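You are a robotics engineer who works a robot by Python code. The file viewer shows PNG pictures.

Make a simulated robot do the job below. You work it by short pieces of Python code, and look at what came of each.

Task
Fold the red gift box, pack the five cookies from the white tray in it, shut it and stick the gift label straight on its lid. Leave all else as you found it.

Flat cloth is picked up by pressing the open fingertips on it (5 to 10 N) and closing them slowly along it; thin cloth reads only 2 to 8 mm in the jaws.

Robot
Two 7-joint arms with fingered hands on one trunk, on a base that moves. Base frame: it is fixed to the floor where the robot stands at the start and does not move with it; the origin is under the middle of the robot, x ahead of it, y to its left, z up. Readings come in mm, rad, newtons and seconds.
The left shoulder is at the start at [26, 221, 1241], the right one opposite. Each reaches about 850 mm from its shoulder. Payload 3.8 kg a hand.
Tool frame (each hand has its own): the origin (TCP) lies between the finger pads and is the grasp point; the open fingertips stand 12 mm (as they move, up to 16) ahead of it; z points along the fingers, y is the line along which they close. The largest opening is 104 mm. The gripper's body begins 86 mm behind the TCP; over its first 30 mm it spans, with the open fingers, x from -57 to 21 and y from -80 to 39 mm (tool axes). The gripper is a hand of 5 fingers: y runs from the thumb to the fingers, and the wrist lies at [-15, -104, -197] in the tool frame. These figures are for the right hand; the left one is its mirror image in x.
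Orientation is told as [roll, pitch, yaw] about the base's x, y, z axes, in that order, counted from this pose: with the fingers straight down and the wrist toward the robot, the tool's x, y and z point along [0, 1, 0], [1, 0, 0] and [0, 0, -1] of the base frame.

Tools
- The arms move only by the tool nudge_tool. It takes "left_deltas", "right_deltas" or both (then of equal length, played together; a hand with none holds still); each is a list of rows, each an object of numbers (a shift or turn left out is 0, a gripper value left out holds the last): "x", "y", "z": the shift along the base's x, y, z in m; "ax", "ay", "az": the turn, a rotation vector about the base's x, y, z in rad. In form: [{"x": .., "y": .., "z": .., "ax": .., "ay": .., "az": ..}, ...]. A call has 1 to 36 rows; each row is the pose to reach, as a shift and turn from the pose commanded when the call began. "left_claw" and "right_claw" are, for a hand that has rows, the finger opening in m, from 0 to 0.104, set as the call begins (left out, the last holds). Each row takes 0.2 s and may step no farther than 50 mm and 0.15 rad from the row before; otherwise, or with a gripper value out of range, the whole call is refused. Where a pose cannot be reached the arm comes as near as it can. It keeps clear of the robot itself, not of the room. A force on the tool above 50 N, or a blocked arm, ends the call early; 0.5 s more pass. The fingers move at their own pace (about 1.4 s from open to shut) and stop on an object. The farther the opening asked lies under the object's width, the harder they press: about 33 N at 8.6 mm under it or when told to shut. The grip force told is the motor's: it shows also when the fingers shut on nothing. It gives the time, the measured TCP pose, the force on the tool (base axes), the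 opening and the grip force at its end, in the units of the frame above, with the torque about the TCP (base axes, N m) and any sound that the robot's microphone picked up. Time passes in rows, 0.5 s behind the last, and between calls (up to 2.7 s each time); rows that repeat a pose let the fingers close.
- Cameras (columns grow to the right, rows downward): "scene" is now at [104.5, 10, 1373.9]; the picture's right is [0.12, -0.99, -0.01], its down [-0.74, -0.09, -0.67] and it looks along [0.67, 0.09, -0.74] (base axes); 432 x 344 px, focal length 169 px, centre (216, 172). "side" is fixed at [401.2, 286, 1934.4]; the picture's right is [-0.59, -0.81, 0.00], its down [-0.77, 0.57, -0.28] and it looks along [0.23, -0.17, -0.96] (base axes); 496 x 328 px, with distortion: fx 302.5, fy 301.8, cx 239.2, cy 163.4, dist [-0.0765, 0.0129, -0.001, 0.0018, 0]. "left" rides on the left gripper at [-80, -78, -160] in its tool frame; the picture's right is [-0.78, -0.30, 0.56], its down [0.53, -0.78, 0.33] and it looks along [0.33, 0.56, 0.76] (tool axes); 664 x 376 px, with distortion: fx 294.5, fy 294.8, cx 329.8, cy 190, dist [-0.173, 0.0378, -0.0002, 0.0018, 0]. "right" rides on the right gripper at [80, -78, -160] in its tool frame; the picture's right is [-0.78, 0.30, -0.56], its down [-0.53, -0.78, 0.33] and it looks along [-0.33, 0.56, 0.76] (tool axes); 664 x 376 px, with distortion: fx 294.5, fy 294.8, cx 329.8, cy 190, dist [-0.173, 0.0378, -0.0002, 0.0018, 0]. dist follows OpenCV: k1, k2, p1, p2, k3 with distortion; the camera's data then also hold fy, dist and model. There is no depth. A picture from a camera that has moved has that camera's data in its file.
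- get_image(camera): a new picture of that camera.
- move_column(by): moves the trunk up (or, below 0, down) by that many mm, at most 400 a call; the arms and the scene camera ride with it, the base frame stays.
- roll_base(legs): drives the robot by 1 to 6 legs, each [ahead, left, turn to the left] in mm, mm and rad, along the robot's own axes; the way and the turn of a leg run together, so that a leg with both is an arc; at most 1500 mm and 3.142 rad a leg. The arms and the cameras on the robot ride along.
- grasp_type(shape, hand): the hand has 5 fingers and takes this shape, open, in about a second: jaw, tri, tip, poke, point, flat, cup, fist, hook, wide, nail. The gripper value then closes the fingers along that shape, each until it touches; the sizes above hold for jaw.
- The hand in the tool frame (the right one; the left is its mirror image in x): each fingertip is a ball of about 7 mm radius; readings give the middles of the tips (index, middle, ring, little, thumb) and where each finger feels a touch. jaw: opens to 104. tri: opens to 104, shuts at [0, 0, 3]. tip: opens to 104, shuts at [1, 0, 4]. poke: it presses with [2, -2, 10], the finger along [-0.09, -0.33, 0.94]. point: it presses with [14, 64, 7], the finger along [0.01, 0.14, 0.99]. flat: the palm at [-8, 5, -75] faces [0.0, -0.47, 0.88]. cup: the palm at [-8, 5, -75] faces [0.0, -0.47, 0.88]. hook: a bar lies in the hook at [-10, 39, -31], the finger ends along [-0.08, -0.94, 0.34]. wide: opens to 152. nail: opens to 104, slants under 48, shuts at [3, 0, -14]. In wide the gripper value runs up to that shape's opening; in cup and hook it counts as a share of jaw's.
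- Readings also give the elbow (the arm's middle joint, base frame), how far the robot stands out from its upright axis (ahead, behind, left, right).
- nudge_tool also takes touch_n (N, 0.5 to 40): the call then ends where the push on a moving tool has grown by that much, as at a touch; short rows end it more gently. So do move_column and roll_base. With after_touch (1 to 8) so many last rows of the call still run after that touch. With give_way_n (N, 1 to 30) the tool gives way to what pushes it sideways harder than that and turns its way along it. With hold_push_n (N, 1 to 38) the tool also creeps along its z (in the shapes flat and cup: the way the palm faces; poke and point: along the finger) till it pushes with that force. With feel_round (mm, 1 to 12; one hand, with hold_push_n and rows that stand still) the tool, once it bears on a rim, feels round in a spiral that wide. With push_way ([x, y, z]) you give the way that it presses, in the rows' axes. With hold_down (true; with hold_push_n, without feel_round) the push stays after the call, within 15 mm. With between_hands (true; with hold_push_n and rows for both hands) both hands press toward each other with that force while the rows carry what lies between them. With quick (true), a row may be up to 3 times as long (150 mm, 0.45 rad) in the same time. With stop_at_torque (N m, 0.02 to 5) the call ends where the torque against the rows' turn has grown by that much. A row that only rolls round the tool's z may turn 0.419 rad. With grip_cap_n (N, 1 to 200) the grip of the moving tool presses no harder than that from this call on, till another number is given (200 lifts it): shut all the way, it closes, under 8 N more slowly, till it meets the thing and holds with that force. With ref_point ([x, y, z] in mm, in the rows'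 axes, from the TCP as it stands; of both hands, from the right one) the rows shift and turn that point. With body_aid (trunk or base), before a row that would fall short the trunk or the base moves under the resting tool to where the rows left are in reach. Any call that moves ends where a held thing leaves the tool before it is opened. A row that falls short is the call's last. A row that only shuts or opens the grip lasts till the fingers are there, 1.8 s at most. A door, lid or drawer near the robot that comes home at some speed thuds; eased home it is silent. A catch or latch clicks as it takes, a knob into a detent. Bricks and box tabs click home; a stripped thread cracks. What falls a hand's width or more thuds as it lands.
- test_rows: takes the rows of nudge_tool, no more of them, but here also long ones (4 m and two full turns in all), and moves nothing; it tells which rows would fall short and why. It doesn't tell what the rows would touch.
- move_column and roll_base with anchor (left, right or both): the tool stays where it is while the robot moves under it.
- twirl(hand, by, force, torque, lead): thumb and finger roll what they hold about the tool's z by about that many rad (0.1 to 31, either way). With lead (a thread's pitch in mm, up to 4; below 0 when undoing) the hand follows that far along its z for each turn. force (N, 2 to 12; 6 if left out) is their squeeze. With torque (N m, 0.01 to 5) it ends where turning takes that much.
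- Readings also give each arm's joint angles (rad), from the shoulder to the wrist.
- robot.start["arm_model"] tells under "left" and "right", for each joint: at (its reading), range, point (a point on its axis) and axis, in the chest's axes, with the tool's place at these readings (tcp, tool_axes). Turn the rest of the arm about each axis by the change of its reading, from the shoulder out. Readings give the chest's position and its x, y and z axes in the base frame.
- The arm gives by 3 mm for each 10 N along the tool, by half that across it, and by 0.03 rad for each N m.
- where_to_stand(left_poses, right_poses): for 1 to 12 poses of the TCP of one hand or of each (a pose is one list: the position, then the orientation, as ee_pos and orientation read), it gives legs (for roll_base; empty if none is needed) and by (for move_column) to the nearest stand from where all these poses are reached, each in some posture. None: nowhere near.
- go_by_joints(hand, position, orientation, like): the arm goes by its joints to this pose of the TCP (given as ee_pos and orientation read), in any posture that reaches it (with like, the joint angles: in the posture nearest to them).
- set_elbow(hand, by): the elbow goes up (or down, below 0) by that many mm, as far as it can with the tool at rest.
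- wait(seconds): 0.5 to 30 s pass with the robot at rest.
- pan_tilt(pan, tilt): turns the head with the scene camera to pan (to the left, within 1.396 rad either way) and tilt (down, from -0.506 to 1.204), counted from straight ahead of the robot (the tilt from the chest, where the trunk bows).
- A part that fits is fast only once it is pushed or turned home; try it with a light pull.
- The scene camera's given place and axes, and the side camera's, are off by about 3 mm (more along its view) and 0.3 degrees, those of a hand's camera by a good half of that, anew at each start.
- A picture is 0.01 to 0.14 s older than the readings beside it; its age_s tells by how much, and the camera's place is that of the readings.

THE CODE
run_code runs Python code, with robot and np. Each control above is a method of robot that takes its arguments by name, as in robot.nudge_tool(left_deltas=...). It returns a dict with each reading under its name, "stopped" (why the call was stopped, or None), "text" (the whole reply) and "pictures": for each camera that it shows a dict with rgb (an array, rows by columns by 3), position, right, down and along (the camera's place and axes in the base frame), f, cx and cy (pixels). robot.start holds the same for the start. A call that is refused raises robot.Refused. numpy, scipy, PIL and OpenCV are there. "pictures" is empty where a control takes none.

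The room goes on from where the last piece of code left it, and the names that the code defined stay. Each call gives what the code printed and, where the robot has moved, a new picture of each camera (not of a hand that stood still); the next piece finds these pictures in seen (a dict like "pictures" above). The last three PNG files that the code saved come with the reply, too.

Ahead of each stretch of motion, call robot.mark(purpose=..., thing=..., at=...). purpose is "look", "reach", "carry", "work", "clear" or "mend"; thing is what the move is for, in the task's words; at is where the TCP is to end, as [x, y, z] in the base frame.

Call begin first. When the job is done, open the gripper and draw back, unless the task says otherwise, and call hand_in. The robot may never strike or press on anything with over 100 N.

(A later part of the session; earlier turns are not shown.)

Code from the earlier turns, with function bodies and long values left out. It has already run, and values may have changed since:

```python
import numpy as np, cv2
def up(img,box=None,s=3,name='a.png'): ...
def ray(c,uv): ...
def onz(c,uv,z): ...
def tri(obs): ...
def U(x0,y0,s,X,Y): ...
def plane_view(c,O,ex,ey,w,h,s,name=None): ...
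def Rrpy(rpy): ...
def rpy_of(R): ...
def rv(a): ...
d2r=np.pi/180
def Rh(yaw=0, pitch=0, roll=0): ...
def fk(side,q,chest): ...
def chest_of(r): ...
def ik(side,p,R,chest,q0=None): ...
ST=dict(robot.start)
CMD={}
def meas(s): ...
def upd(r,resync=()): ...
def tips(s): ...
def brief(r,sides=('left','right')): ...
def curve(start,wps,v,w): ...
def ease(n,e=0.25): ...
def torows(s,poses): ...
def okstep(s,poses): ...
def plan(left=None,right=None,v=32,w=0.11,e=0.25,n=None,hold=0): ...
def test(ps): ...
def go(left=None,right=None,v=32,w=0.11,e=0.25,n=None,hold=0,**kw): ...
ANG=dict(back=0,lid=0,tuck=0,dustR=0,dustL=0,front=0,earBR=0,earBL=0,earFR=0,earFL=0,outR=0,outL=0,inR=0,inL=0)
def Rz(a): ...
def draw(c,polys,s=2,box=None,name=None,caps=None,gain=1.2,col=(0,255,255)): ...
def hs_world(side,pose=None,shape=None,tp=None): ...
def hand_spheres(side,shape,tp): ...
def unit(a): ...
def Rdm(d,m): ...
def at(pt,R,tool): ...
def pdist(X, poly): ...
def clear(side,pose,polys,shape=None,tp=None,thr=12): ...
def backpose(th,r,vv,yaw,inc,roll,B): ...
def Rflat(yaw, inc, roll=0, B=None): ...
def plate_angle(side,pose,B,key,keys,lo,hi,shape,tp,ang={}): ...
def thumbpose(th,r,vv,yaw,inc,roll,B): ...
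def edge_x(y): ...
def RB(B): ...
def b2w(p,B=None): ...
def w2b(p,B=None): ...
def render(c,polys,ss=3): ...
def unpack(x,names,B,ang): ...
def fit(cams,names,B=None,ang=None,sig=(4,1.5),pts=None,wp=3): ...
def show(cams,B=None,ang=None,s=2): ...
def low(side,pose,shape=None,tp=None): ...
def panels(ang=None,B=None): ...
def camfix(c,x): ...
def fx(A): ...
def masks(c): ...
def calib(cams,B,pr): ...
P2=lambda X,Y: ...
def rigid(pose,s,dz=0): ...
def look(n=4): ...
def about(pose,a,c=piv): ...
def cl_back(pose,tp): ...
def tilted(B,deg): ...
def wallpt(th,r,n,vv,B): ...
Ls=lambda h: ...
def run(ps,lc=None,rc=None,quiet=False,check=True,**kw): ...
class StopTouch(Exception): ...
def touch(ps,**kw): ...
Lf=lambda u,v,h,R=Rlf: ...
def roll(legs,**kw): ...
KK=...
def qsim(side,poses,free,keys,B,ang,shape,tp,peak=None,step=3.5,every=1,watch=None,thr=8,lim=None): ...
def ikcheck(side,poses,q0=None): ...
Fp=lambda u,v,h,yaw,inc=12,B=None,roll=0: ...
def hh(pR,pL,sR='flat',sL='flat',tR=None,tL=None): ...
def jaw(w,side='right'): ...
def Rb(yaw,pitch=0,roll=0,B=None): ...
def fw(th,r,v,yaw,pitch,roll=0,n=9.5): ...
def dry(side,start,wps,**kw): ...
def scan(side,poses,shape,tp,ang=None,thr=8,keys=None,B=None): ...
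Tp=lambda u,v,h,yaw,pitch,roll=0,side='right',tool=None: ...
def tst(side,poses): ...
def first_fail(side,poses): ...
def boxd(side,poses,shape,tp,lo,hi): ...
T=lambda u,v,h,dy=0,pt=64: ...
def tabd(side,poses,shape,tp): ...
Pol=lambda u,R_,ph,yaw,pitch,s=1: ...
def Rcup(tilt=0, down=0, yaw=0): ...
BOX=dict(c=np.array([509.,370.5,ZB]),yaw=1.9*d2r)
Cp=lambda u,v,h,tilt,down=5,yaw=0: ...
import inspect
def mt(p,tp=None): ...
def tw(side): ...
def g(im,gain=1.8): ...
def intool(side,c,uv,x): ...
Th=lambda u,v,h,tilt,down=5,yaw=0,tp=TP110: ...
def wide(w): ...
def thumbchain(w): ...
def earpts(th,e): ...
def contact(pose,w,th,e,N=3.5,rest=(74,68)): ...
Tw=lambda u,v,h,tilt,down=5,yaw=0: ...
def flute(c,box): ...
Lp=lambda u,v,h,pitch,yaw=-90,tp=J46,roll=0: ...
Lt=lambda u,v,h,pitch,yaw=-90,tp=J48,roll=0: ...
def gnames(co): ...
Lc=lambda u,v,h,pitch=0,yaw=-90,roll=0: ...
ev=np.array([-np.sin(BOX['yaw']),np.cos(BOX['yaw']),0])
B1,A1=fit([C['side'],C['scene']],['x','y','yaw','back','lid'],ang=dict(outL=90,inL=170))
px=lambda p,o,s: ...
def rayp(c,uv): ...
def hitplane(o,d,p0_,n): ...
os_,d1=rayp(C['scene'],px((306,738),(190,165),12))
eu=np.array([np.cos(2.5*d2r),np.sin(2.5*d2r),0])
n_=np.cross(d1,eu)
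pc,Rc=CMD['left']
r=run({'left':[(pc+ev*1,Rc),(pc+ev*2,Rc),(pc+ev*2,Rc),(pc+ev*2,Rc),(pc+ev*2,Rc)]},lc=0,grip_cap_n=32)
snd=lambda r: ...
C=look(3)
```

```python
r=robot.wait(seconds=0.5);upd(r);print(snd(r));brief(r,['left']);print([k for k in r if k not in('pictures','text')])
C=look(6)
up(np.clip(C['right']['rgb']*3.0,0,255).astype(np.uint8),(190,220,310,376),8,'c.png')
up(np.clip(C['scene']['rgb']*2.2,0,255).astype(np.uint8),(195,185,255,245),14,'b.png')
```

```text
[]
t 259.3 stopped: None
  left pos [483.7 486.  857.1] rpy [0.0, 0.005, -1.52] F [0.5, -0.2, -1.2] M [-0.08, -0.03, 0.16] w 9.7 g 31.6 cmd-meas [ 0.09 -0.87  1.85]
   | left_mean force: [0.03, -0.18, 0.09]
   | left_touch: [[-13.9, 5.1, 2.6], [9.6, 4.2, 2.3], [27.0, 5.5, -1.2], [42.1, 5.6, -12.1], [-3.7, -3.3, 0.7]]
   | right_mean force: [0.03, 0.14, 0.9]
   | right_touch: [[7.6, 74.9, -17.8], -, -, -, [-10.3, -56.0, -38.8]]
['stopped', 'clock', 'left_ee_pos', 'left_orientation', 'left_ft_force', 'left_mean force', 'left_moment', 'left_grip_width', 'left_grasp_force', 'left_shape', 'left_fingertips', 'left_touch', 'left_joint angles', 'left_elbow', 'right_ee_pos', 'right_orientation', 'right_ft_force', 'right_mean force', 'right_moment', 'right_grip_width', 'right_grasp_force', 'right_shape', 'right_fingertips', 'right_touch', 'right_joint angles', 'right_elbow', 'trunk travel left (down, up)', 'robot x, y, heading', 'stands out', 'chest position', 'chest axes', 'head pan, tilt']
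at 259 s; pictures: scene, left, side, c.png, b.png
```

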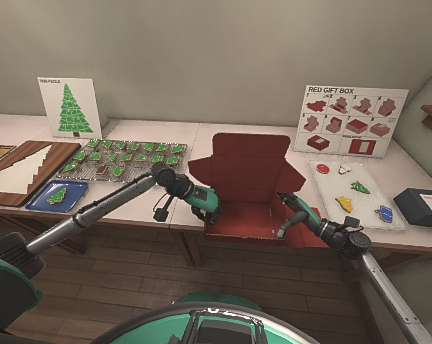

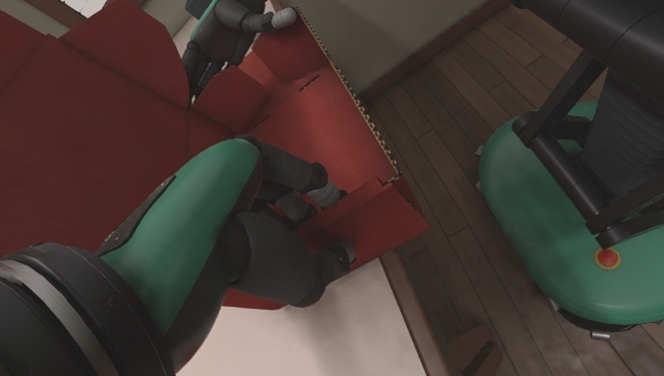

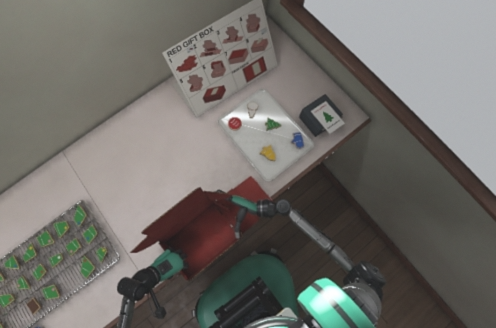

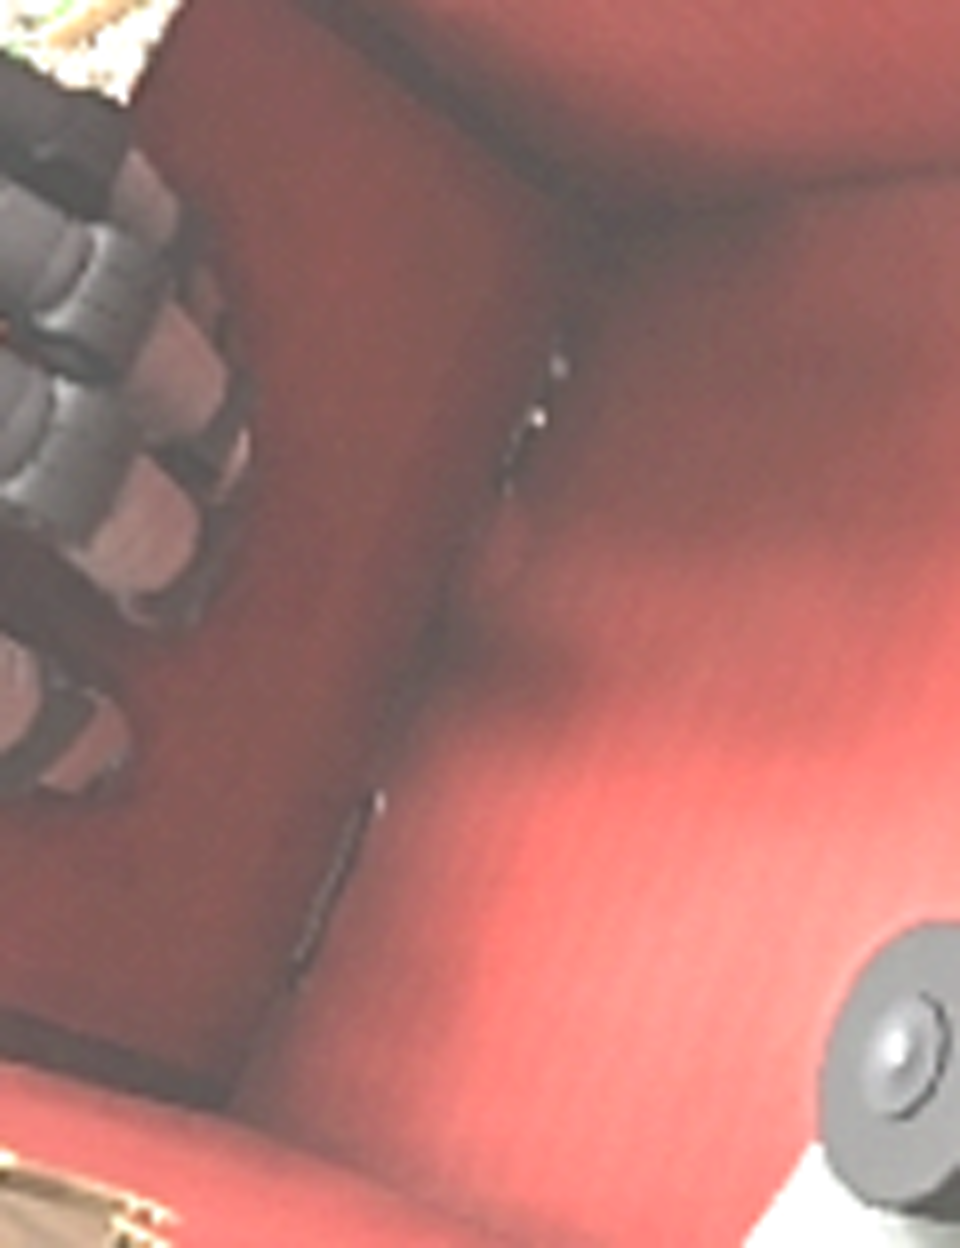

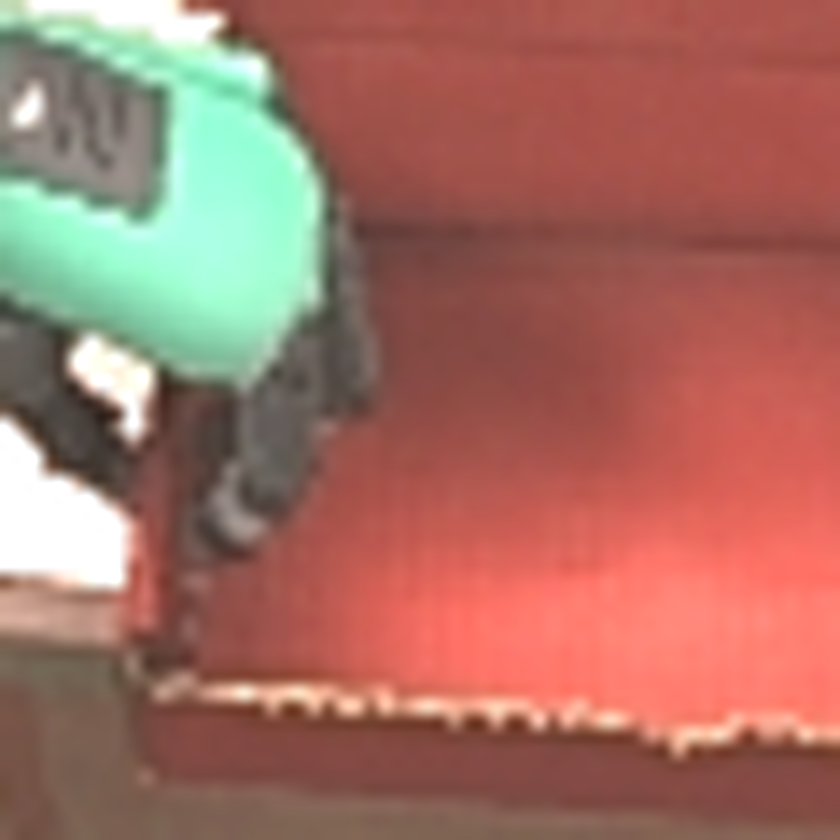

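```python
ANG.update(outL=90,inL=180,earBL=90,earFL=90,back=85.5,front=84,lid=6,dustR=41,earFR=62,earBR=76)
B1,A1=fit([C['side'],C['scene'],C['right']],['x','y','yaw','back','lid','dustR'],B={'c':np.array([518.,372.3,803.3]),'yaw':2.5*d2r})
show(C,B1,A1)
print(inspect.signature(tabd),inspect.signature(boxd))
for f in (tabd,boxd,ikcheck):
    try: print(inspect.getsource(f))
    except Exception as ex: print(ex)
print(np.round(Rb(90,75,30),2)); print(robot.start['arm_model']['right']['range'])
```

```text
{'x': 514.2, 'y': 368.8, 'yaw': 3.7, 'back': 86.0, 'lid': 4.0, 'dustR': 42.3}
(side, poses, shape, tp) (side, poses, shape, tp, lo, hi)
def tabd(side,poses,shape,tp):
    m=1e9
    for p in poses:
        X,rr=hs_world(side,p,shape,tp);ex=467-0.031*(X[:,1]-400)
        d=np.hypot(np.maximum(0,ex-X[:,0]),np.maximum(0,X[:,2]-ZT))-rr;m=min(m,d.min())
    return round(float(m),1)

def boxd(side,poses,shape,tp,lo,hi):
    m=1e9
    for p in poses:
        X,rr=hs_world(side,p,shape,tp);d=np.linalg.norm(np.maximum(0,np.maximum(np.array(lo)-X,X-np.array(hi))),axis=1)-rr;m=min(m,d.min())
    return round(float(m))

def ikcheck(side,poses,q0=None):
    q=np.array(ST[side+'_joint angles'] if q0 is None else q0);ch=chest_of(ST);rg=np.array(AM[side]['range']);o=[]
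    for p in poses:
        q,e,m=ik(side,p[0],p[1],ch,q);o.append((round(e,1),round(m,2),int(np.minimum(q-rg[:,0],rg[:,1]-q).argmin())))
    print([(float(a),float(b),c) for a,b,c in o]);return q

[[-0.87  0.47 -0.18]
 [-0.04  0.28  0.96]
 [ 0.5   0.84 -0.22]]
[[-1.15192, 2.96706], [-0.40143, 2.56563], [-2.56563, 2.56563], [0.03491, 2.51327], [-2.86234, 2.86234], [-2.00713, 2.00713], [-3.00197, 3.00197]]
at 259 s; pictures: left_o.png, right_o.png, fixed_o.png
```

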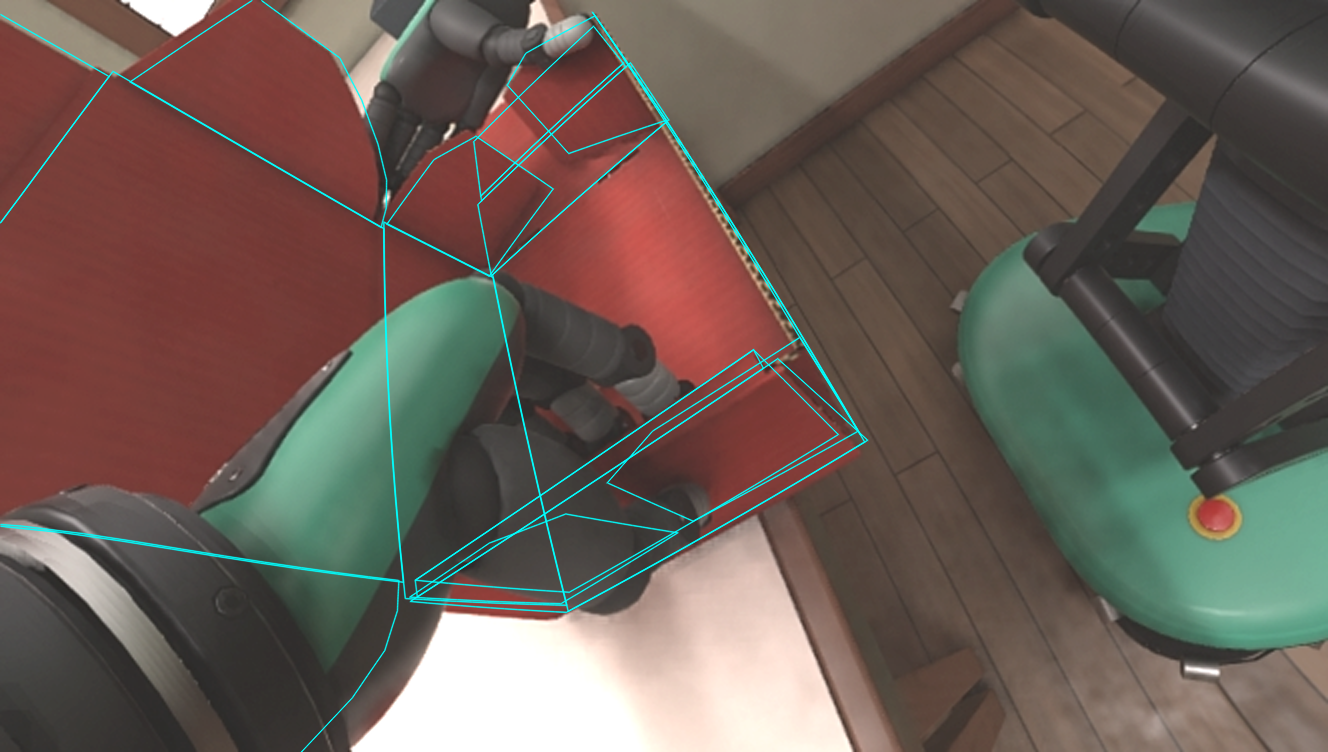

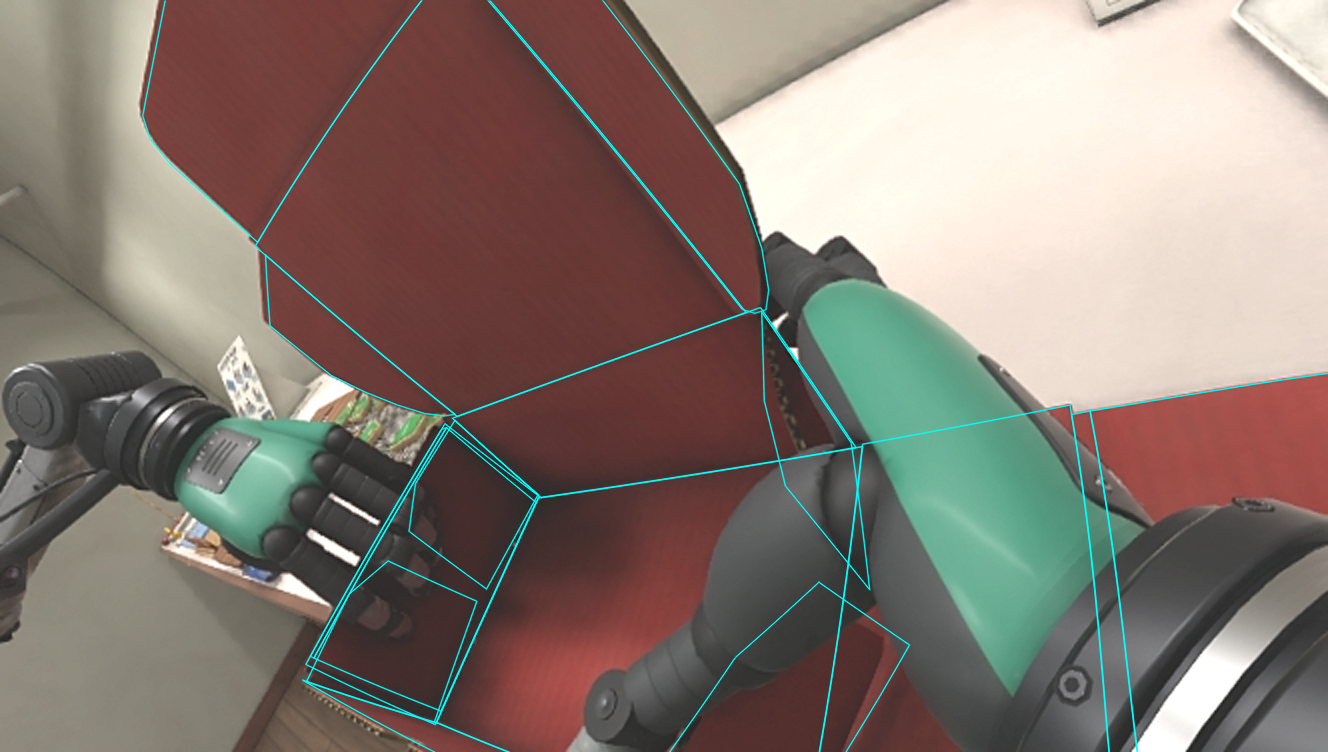

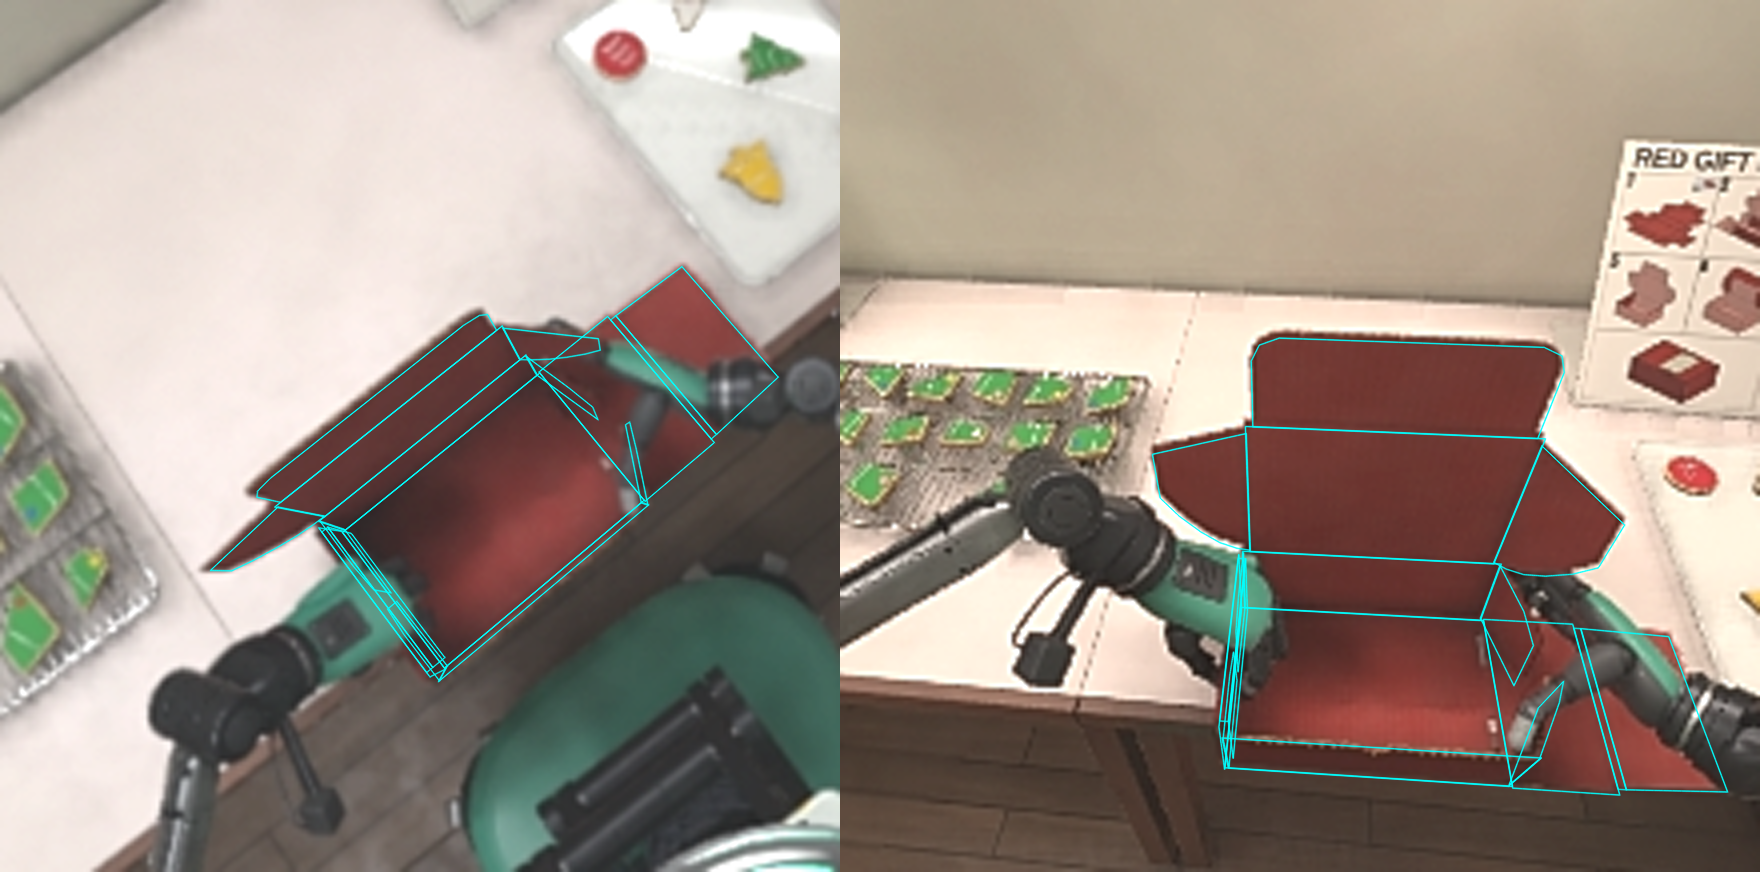

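```python
BOX['c']=np.array([515.5,371,803.3]);BOX['yaw']=3.3*d2r
ANG.update(back=86,lid=4,dustR=42,earFR=60)
J80=jaw(80,'right')
Tc=lambda u,v,h,tilt=0,down=8,yaw=0,tp=J80:at(b2w([u,v,h]),Rcup(tilt,down,yaw),tp[4])
print(mt(CMD['right'],J80)[[0,4]])
wp=[Tc(-22,-108,101,-2,13,-4),Tc(0,-140,122,-1,10,-8),Tc(22,-151,136,0,8,-10),Tc(55,-151,137,0,8,-10),Tc(88,-153,133,0,8,-8),Tc(114,-150,123,0,8,-6)]
ps=plan(right=wp,v=24,e=0.12)['right'];n=len(ps);print(n,tst('right',ps))
tps=[wide(w_) if w_>104 else jaw(w_,'right') for w_ in np.maximum(80,152-15*np.arange(1,n+1))]
for j in range(n): print(j,mt(ps[j],tps[j])[[0,4]].tolist(),clear('right',ps[j],panels(),'jaw',tps[j],5))
o,rest=qsim('right',ps[3:],['lid','dustR'],['lid','dustR'],BOX,{},'jaw',tps[3:],peak={'dustR':65,'lid':10},every=1,thr=8)
```

```text
[[ 53.4 -85.   88.9]
 [-41.4 -84.4  80.1]]
10 ok
0 [[87.1, -104.8, 100.3], [-62.5, -101.8, 89.7]] {'back': (-5.9, 23), 'earBR': (-4.0, 23), 'lid': (-4.4, 24), 'dustR': (-3.9, 8)}
1 [[91.7, -116.2, 110.8], [-43.8, -110.8, 100.6]] {'lid': (4.0, 9), 'dustR': (4.3, 9)}
2 [[95.1, -132.1, 119.5], [-26.2, -122.8, 110.5]] {}
3 [[98.5, -149.9, 128.3], [-7.7, -137.9, 120.6]] {}
4 [[108.5, -163.0, 139.7], [14.5, -149.5, 133.4]] {}
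5 [[129.3, -165.9, 142.5], [35.4, -151.2, 136.7]] {'dustR': (-3.4, 68)}
6 [[152.4, -165.6, 142.7], [58.5, -151.2, 136.9]] {'dustR': (3.1, 69)}
7 [[175.1, -164.8, 140.1], [80.9, -152.7, 134.3]] {}
8 [[196.5, -161.8, 134.5], [102.0, -152.2, 128.7]] {}
9 [[208.7, -158.1, 128.8], [114.0, -150.0, 123.0]] {}
0 {'lid': 4, 'dustR': 42} {} low 75
1 {'lid': 4, 'dustR': 42} {} low 84
2 {'lid': 3, 'dustR': 38} {'dustR': (1, 68)} low 86
3 {'lid': -1, 'dustR': 19} {'dustR': (1, 67)} low 86
4 {'lid': -5, 'dustR': 2} {'dustR': (1, 67)} low 84
5 {'lid': -13, 'dustR': -17} {'dustR': (1, 69)} low 78
6 {'lid': -14, 'dustR': -33} {'dustR': (1, 69)} low 72
at 259 s; pictures: scene, side
```

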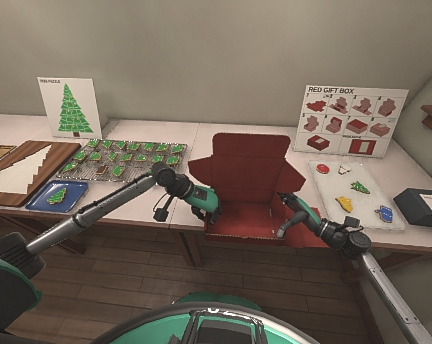

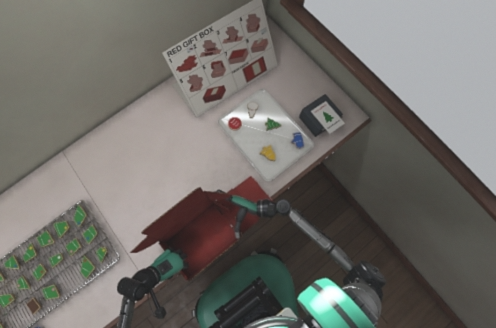

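```python
eu=np.array([np.cos(BOX['yaw']),np.sin(BOX['yaw']),0])
ps[0]=(ps[0][0]+eu*6,ps[0][1]);ps[1]=(ps[1][0]+eu*5,ps[1][1]);ps[2]=(ps[2][0]+eu*3,ps[2][1])
back=dry('right',ps[-1],[Tc(80,-175,124,0,8,-10),Tc(20,-195,110,0,8,-14)],v=30)
back=back['right'] if isinstance(back,dict) else back
allp=ps+back;print(len(allp),okstep('right',allp))
robot.mark(purpose='mend',thing='red gift box',at=np.round(ps[-1][0]).tolist())
r=run({'right':allp},rc=80);brief(r,['left']);print(snd(r))
C=look(3)
B1,A1=fit([C['side'],C['scene']],['x','y','yaw','back','lid','dustR','front','earFR'],ang=dict(back=83,lid=-6,dustR=8,front=83,earFR=64))
show(C,B1,A1)
```

```text
15 True
t 262.8 stopped: None
  right pos [595.8 167.3 912.9] rpy [1.43, 0.002, -0.187] F [0.5, -0.2, 0.2] M [0.01, -0.01, 0.04] w 79.6 g 0.1 cmd-meas [-2.35 -0.91  0.71]
   | left_touch: [[-4.8, 7.8, 2.5], [9.5, 6.1, 2.5], [27.0, 2.6, -1.4], -, [1.6, -2.2, 0.7]]
   | right joints allow a turn about the tool's z of: [2.793, -1.396]
t 262.8 stopped: None
  left pos [483.4 486.  857.1] rpy [-0.002, 0.003, -1.522] F [0.7, -0.2, -0.1] M [-0.12, 0.03, 0.01] w 9.7 g 32.3 cmd-meas [ 0.39 -0.87  1.85]
   | left_touch: [[-4.8, 7.8, 2.5], [9.5, 6.1, 2.5], [27.0, 2.6, -1.4], -, [1.6, -2.2, 0.7]]
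   | right joints allow a turn about the tool's z of: [2.793, -1.396]
[]
{'x': 534.9, 'y': 375.4, 'yaw': 12.2, 'back': 81.0, 'lid': 3.7, 'dustR': 10.3, 'front': 83.0, 'earFR': 64.0}
at 263 s; pictures: scene, right, side, left_o.png, right_o.png, fixed_o.png
```

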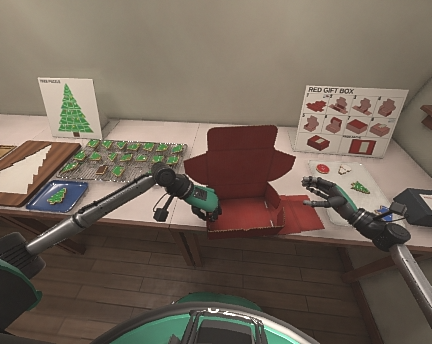

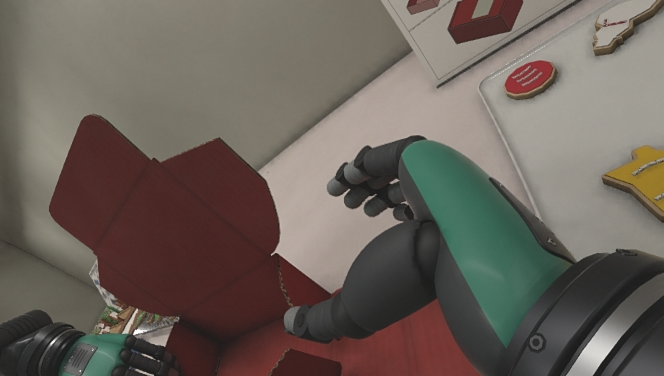

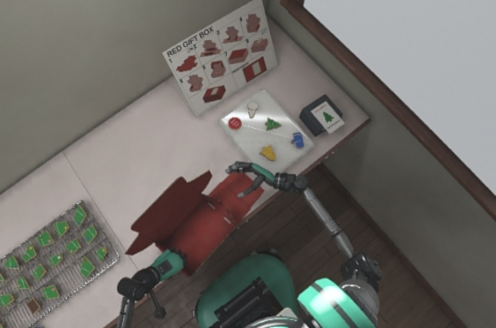

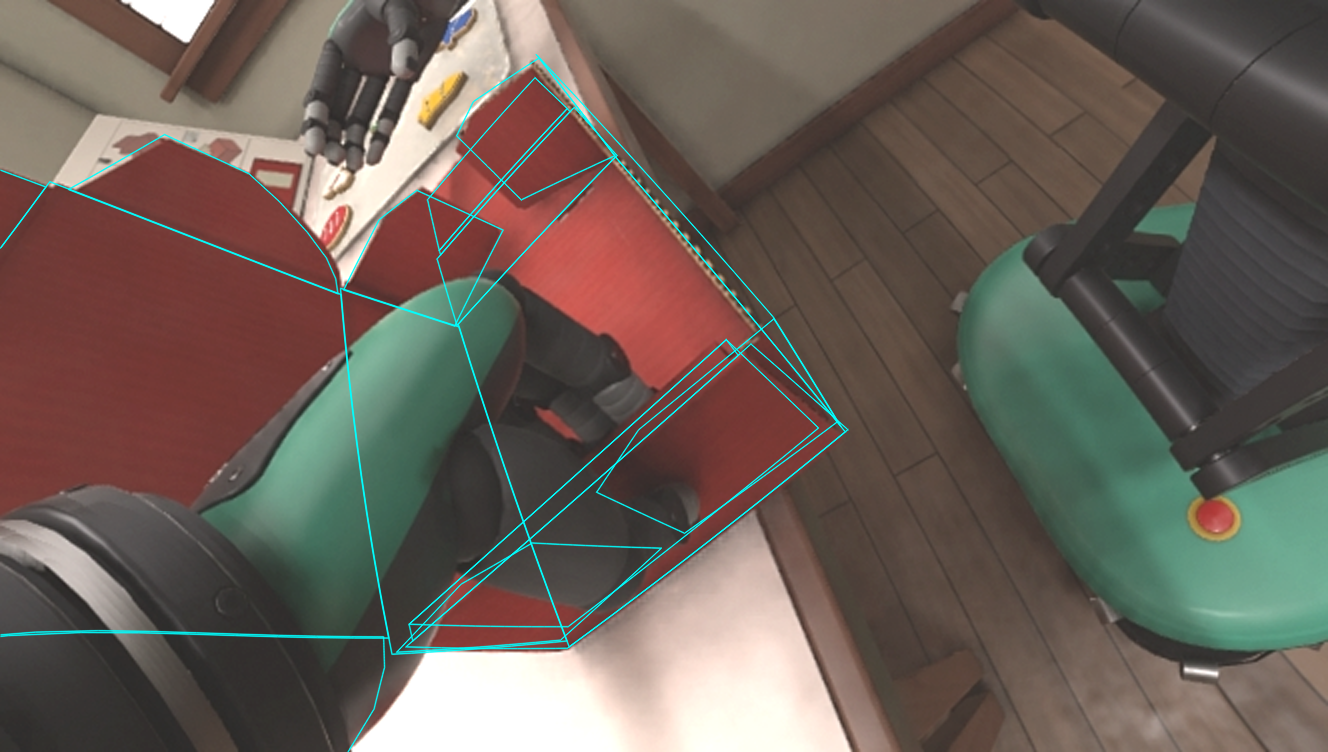

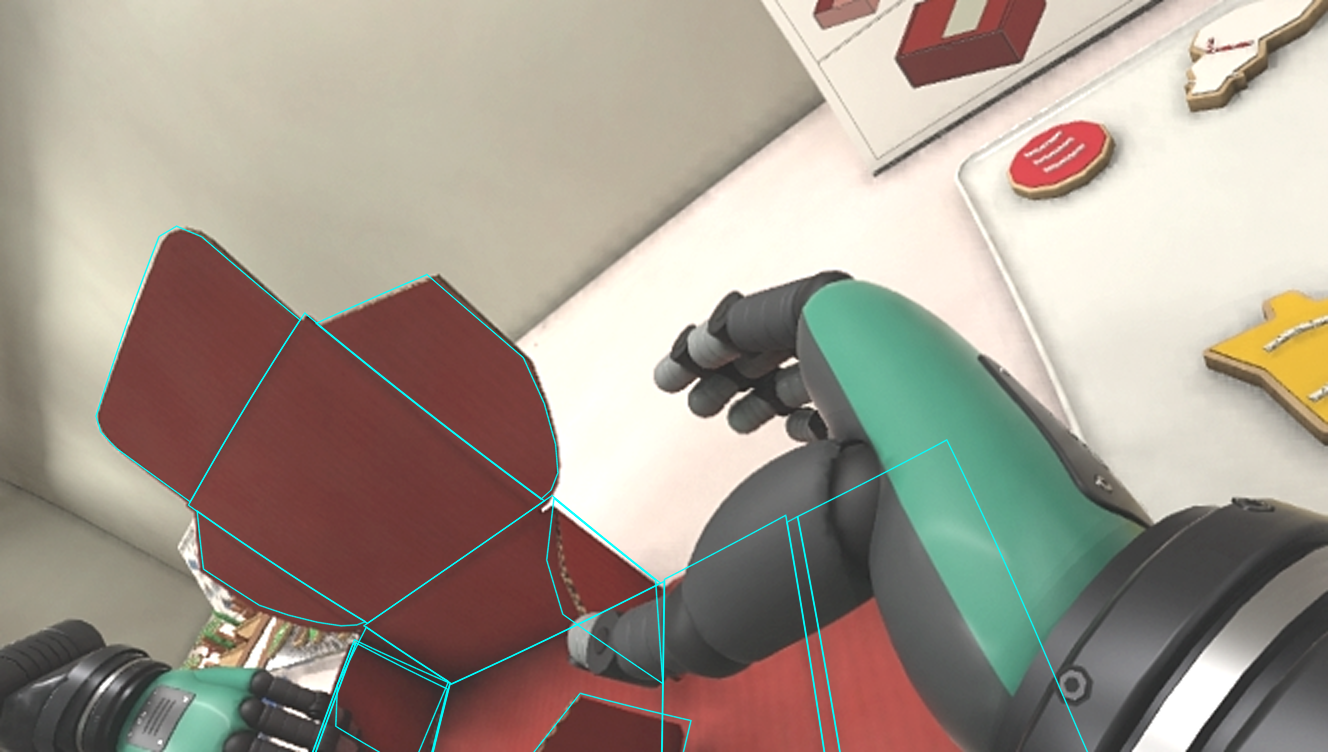

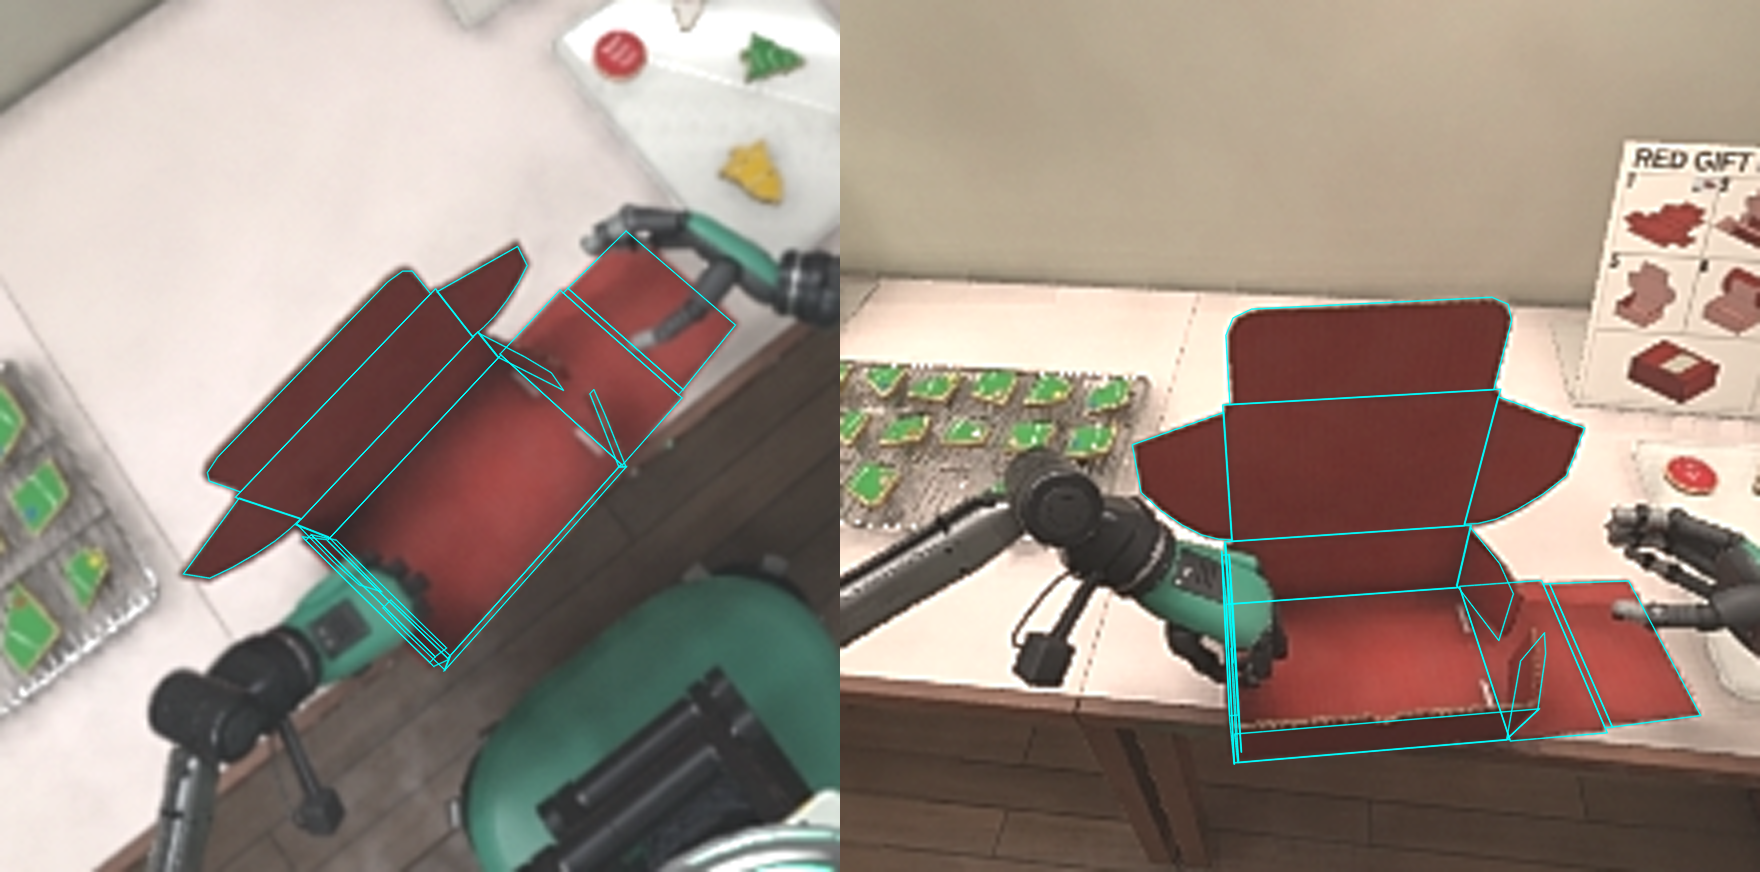

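```python
BOX['c']=np.array([534.9,375.4,803.3]);BOX['yaw']=12.2*d2r
ANG.update(back=81,lid=3.7,dustR=10,front=83,earFR=68,earBR=74)
BNOW=dict(BOX);BT={'c':np.array([511.,369,803.3]),'yaw':-6*d2r}
BOX.update(BT)
JR48=jaw(48,'right')
Ri=lambda u,v,h,yaw,pitch,roll=0,tp=JR48:at(b2w([u,v,h]),Rb(yaw,pitch,roll),tp[0])
def pol(u,Rr,phi,yaw,pitch,roll=0,tp=JR48): return Ri(u,-117.5-Rr*np.cos(phi*d2r),Rr*np.sin(phi*d2r),yaw,pitch,roll,tp)
Rt=lambda u,v,h,pitch,yaw=90,tp=JR48:at(b2w([u,v,h]),Rb(yaw,pitch),tp[4])
for tpw,p0_,y0 in [(48,66,70),(48,72,68),(70,62,70)]:
    tp_=jaw(tpw,'right')
    wp=[Ri(-58,-312,-10,y0,p0_,0,tp_),Ri(-58,-284,-22,y0,p0_,0,tp_),pol(-58,164,2,y0,p0_,0,tp_),pol(-57,158,14,y0+2,p0_+2,0,tp_),pol(-55,150,26,y0+6,p0_+2,0,tp_),pol(-50,140,38,80,p0_,0,tp_),pol(-44,130,52,86,62),Rt(-30,-205,64,58),Rt(-28,-178,71,56),Rt(-28,-152,75,55),Rt(-28,-130,73,52)]
    ps=dry('right',wp[0],wp[1:],v=20);ps=ps['right'] if isinstance(ps,dict) else ps
    print('==',tpw,p0_,y0,len(ps),'table',tabd('right',ps,'jaw',tp_),'tray',boxd('right',ps,'jaw',tp_,(545,-195,790),(880,62,815)),tst('right',[wp[0]]),tst('right',[wp[1]]))
    o,rest=qsim('right',ps,['outR','inR'],['outR','brR','inR'],BOX,{'earFR':88,'earBR':88},'jaw',tp_,lim={'outR':91},peak={'outR':0,'inR':0},every=2,thr=6)
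BOX.update(BNOW)
```

```text
== 48 66 70 18 table 10.3 tray 78 ('1', 'joint 6 at its end (1 ', '9.0', '0.052') ok
0 {'outR': 0, 'inR': 0} {} low -14
2 {'outR': 0, 'inR': 0} {'inR': (1, 6)} low -25
4 {'outR': 9, 'inR': 9} {'inR': (1, 7)} low 14
6 {'outR': 17, 'inR': 20} {'inR': (1, 6)} low 51
8 {'outR': 29, 'inR': 27} {'inR': (1, 9)} low 59
10 {'outR': 44, 'inR': 34} {'inR': (1, 9)} low 37
12 {'outR': 56, 'inR': 51} {'inR': (1, 24)} low 61
14 {'outR': 66, 'inR': 68} {'outR': (1, 69), 'brR': (1, 69), 'inR': (1, 24)} low 68
16 {'outR': 82, 'inR': 61} {'outR': (1, 69), 'brR': (5, 69), 'inR': (1, 24)} low 68
17 {'outR': 87, 'inR': 58} {'outR': (1, 69), 'inR': (1, 24)} low 67
== 48 72 68 18 table 12.0 tray 79 ('1', 'joint 6 at its end (1 ', '28.0', '0.175') ('1', 'joint 6 at its end (1 ', '22.0', '0.14')
0 {'outR': 0, 'inR': 0} {} low -16
2 {'outR': 0, 'inR': 0} {'inR': (2, 7)} low -21
4 {'outR': 8, 'inR': 9} {'inR': (1, 7)} low 14
6 {'outR': 18, 'inR': 18} {'inR': (1, 7)} low 51
8 {'outR': 30, 'inR': 25} {'inR': (1, 9)} low 47
10 {'outR': 44, 'inR': 34} {'inR': (1, 9)} low 35
12 {'outR': 56, 'inR': 51} {'inR': (1, 24)} low 61
14 {'outR': 65, 'inR': 68} {'outR': (1, 69), 'brR': (1, 69), 'inR': (1, 24)} low 68
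16 {'outR': 82, 'inR': 61} {'outR': (1, 69), 'brR': (5, 69), 'inR': (1, 24)} low 68
17 {'outR': 87, 'inR': 58} {'outR': (1, 69), 'inR': (1, 24)} low 67
== 70 62 70 19 table 10.6 tray 78 ('1', 'joint 6 at its end (1 ', '5.0', '0.035') ok
0 {'outR': 0, 'inR': 0} {} low -13
2 {'outR': 0, 'inR': 0} {'inR': (3, 7)} low -25
4 {'outR': 7, 'inR': 8} {'inR': (1, 7)} low 11
6 {'outR': 16, 'inR': 17} {'inR': (1, 7)} low 44
8 {'outR': 28, 'inR': 24} {'inR': (1, 9)} low 61
10 {'outR': 41, 'inR': 34} {'inR': (1, 9)} low 49
12 {'outR': 50, 'inR': 51} {'inR': (1, 24)} low 46
14 {'outR': 50, 'inR': 80} {'outR': (3, 69), 'brR': (3, 69), 'inR': (1, 24)} low 57
16 {'outR': 68, 'inR': 72} {'outR': (1, 69), 'brR': (5, 68), 'inR': (1, 24)} low 60
18 {'outR': 81, 'inR': 66} {'outR': (1, 69), 'inR': (1, 24)} low 59
at 263 s; pictures: scene, side
```

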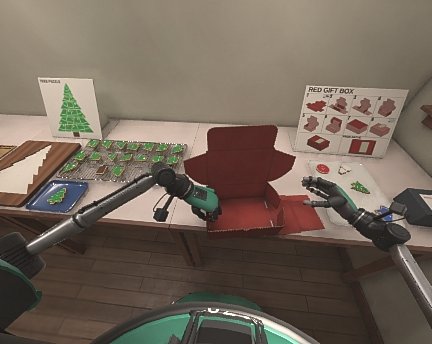

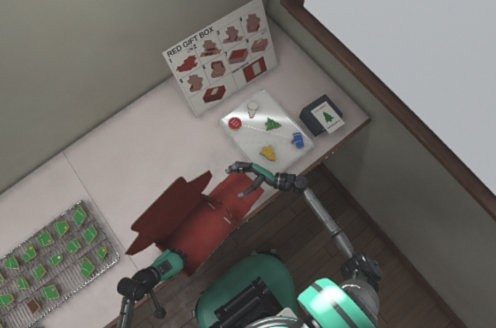

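```python
BOX.update(BT);KK['inR']=0.12
for y0,p0_,rl in [(60,55,0),(70,55,0),(70,55,25),(75,60,30),(80,60,45),(65,60,25),(60,62,20),(80,50,30),(90,55,40)]:
    a_=Ri(-58,-308,-16,y0,p0_,rl);b_=Ri(-58,-284,-20,y0,p0_,rl)
    w_=a_[0]+a_[1]@np.array([-15,-104,-197]);cam_=b_[0]+b_[1]@np.array([80,-78,-160])
    print((y0,p0_,rl),'wrist',np.round(w_),'cam',np.round(cam_),'tab',tabd('right',[a_,b_],'jaw',JR48),mt(b_,JR48)[1:4].tolist(),tst('right',[a_]),end=' ')
    q_=ikcheck('right',[(CMD['right'][0]*(1-s_)+a_[0]*s_,a_[1]) for s_ in (0.7,1)])
BOX.update(BNOW)
```

```text
(60, 55, 0) wrist [ 296. -139.  792.] cam [248. -23. 788.] tab 16.3 [[-43.1, -292.2, -20.3], [-30.2, -302.7, -17.2], [-23.5, -321.2, -8.7]] ok [(0.0, 0.46, 5), (0.0, 0.31, 5)]
(70, 55, 0) wrist [ 334. -158.  792.] cam [271. -52. 788.] tab 9.5 [[-41.9, -289.5, -20.3], [-27.4, -297.6, -17.2], [-17.6, -314.6, -8.7]] ok [(0.0, 0.35, 5), (0.0, 0.2, 5)]
(70, 55, 25) wrist [ 334. -158.  782.] cam [279. -55. 819.] tab 4.8 [[-43.5, -288.9, -27.4], [-29.2, -297.0, -31.6], [-17.3, -314.7, -30.2]] ok [(0.0, 0.36, 5), (0.0, 0.2, 5)]
(75, 60, 30) wrist [ 344. -160.  762.] cam [288. -65. 809.] tab 1.3 [[-43.8, -287.4, -28.7], [-29.4, -294.3, -34.4], [-16.8, -311.5, -35.6]] ok [(0.0, 0.25, 5), (0.0, 0.02, 5)]
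(80, 60, 45) wrist [ 358. -164.  761.] cam [311. -79. 827.] tab -3.7 [[-46.3, -285.7, -32.2], [-33.3, -291.0, -41.8], [-20.1, -306.8, -47.2]] ('1', 'joint 6 at its end (1 ', '18.0', '0.052') [(0.0, 0.21, 5), (4.7, 0.0, 5)]
(65, 60, 25) wrist [ 307. -144.  763.] cam [261. -38. 803.] tab 13.5 [[-44.0, -290.1, -27.4], [-30.6, -299.6, -31.8], [-21.1, -318.8, -31.4]] ok [(0.0, 0.37, 5), (0.0, 0.2, 5)]
(60, 62, 20) wrist [ 289. -132.  757.] cam [247. -21. 790.] tab 16.8 [[-44.0, -291.6, -26.0], [-31.3, -302.5, -29.1], [-23.9, -322.5, -27.7]] ok [(0.0, 0.41, 5), (0.0, 0.22, 5)]
(80, 50, 30) wrist [ 385. -171.  799.] cam [319. -80. 839.] tab -9.3 [[-43.6, -286.2, -28.8], [-28.3, -291.3, -34.1], [-12.9, -306.1, -33.3]] ok [(0.0, 0.26, 5), (0.0, 0.1, 5)]
(90, 55, 40) wrist [ 415. -174.  777.] cam [350. -97. 834.] tab -13.4 [[-45.1, -283.6, -31.1], [-30.5, -286.3, -39.3], [-13.6, -299.0, -42.5]] ('1', 'joint 6 at its end (1 ', '49.0', '0.209') [(0.0, 0.04, 5), (14.8, 0.0, 5)]
at 263 s; pictures: scene, side
```

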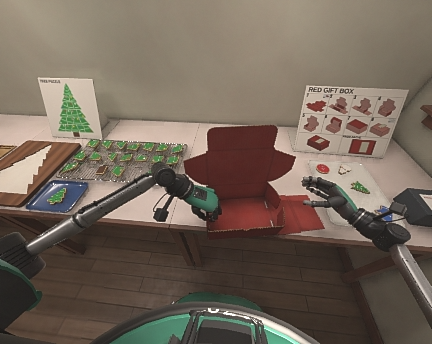

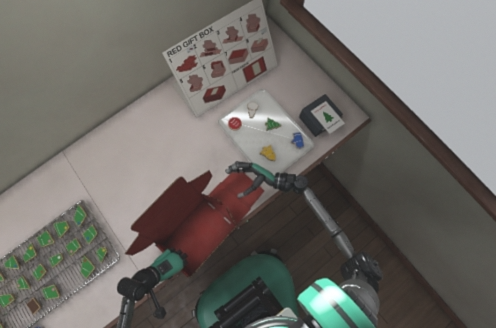

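```python
BOX.update(BT)
J96=jaw(96,'right')
wpA=[Ri(-56,-310,-8,64,57,0,J96),Ri(-56,-296,-22,64,58,0,J96),Ri(-56,-274,-22,64,59,0,J96),pol(-56,154,3,64,60,0,J96),pol(-56,150,15,66,60,0,J96),pol(-55,145,28,70,58,0,J96),pol(-54,140,42,76,55,0,J96)]
psA=dry('right',wpA[0],wpA[1:],v=20);psA=psA['right'] if isinstance(psA,dict) else psA
print(len(psA),'table',tabd('right',psA,'jaw',J96),[tst('right',[w_]) for w_ in wpA])
o,rest=qsim('right',psA,['outR','inR'],['outR','brR','inR'],BOX,{'earFR':88,'earBR':88},'jaw',J96,lim={'outR':91},peak={'outR':0,'inR':0},every=1,thr=6)
print(mt(psA[-1],J96).tolist(),mt(psA[-1],JR48).tolist())
q_=ikcheck('right',[(CMD['right'][0]*(1-s_)+wpA[0][0]*s_,wpA[0][1]) for s_ in (0.7,1)]+wpA)
BOX.update(BNOW)
```

```text
11 table 11.9 ['ok', 'ok', 'ok', 'ok', 'ok', 'ok', 'ok']
0 {'outR': 0, 'inR': 0} {} low -11
1 {'outR': 0, 'inR': 0} {} low -18
2 {'outR': 0, 'inR': 0} {'inR': (1, 6)} low -25
3 {'outR': 3, 'inR': 2} {'inR': (1, 6)} low -14
4 {'outR': 9, 'inR': 5} {'inR': (1, 6)} low 9
5 {'outR': 14, 'inR': 8} {'inR': (1, 6)} low 27
6 {'outR': 19, 'inR': 11} {'inR': (1, 6)} low 45
7 {'outR': 24, 'inR': 13} {'inR': (1, 6)} low 61
8 {'outR': 32, 'inR': 14} {'inR': (1, 9)} low 71
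9 {'outR': 36, 'inR': 16} {'inR': (1, 9)} low 83
10 {'outR': 39, 'inR': 17} {'inR': (1, 9)} low 84
[[-54.0, -221.5, 93.7], [-37.3, -224.9, 93.1], [-21.6, -231.6, 96.3], [-11.0, -251.4, 104.7], [-63.8, -285.6, 3.3]] [[-57.2, -234.5, 73.8], [-40.7, -238.3, 73.5], [-25.3, -244.9, 76.6], [-13.8, -260.8, 85.1], [-60.4, -271.8, 22.7]]
[(0.0, 0.36, 5), (0.0, 0.17, 5), (0.0, 0.17, 5), (0.0, 0.15, 5), (0.0, 0.19, 5), (0.0, 0.25, 5), (0.0, 0.29, 5), (0.0, 0.34, 5), (0.0, 0.38, 5)]
at 263 s; pictures: scene, side
```

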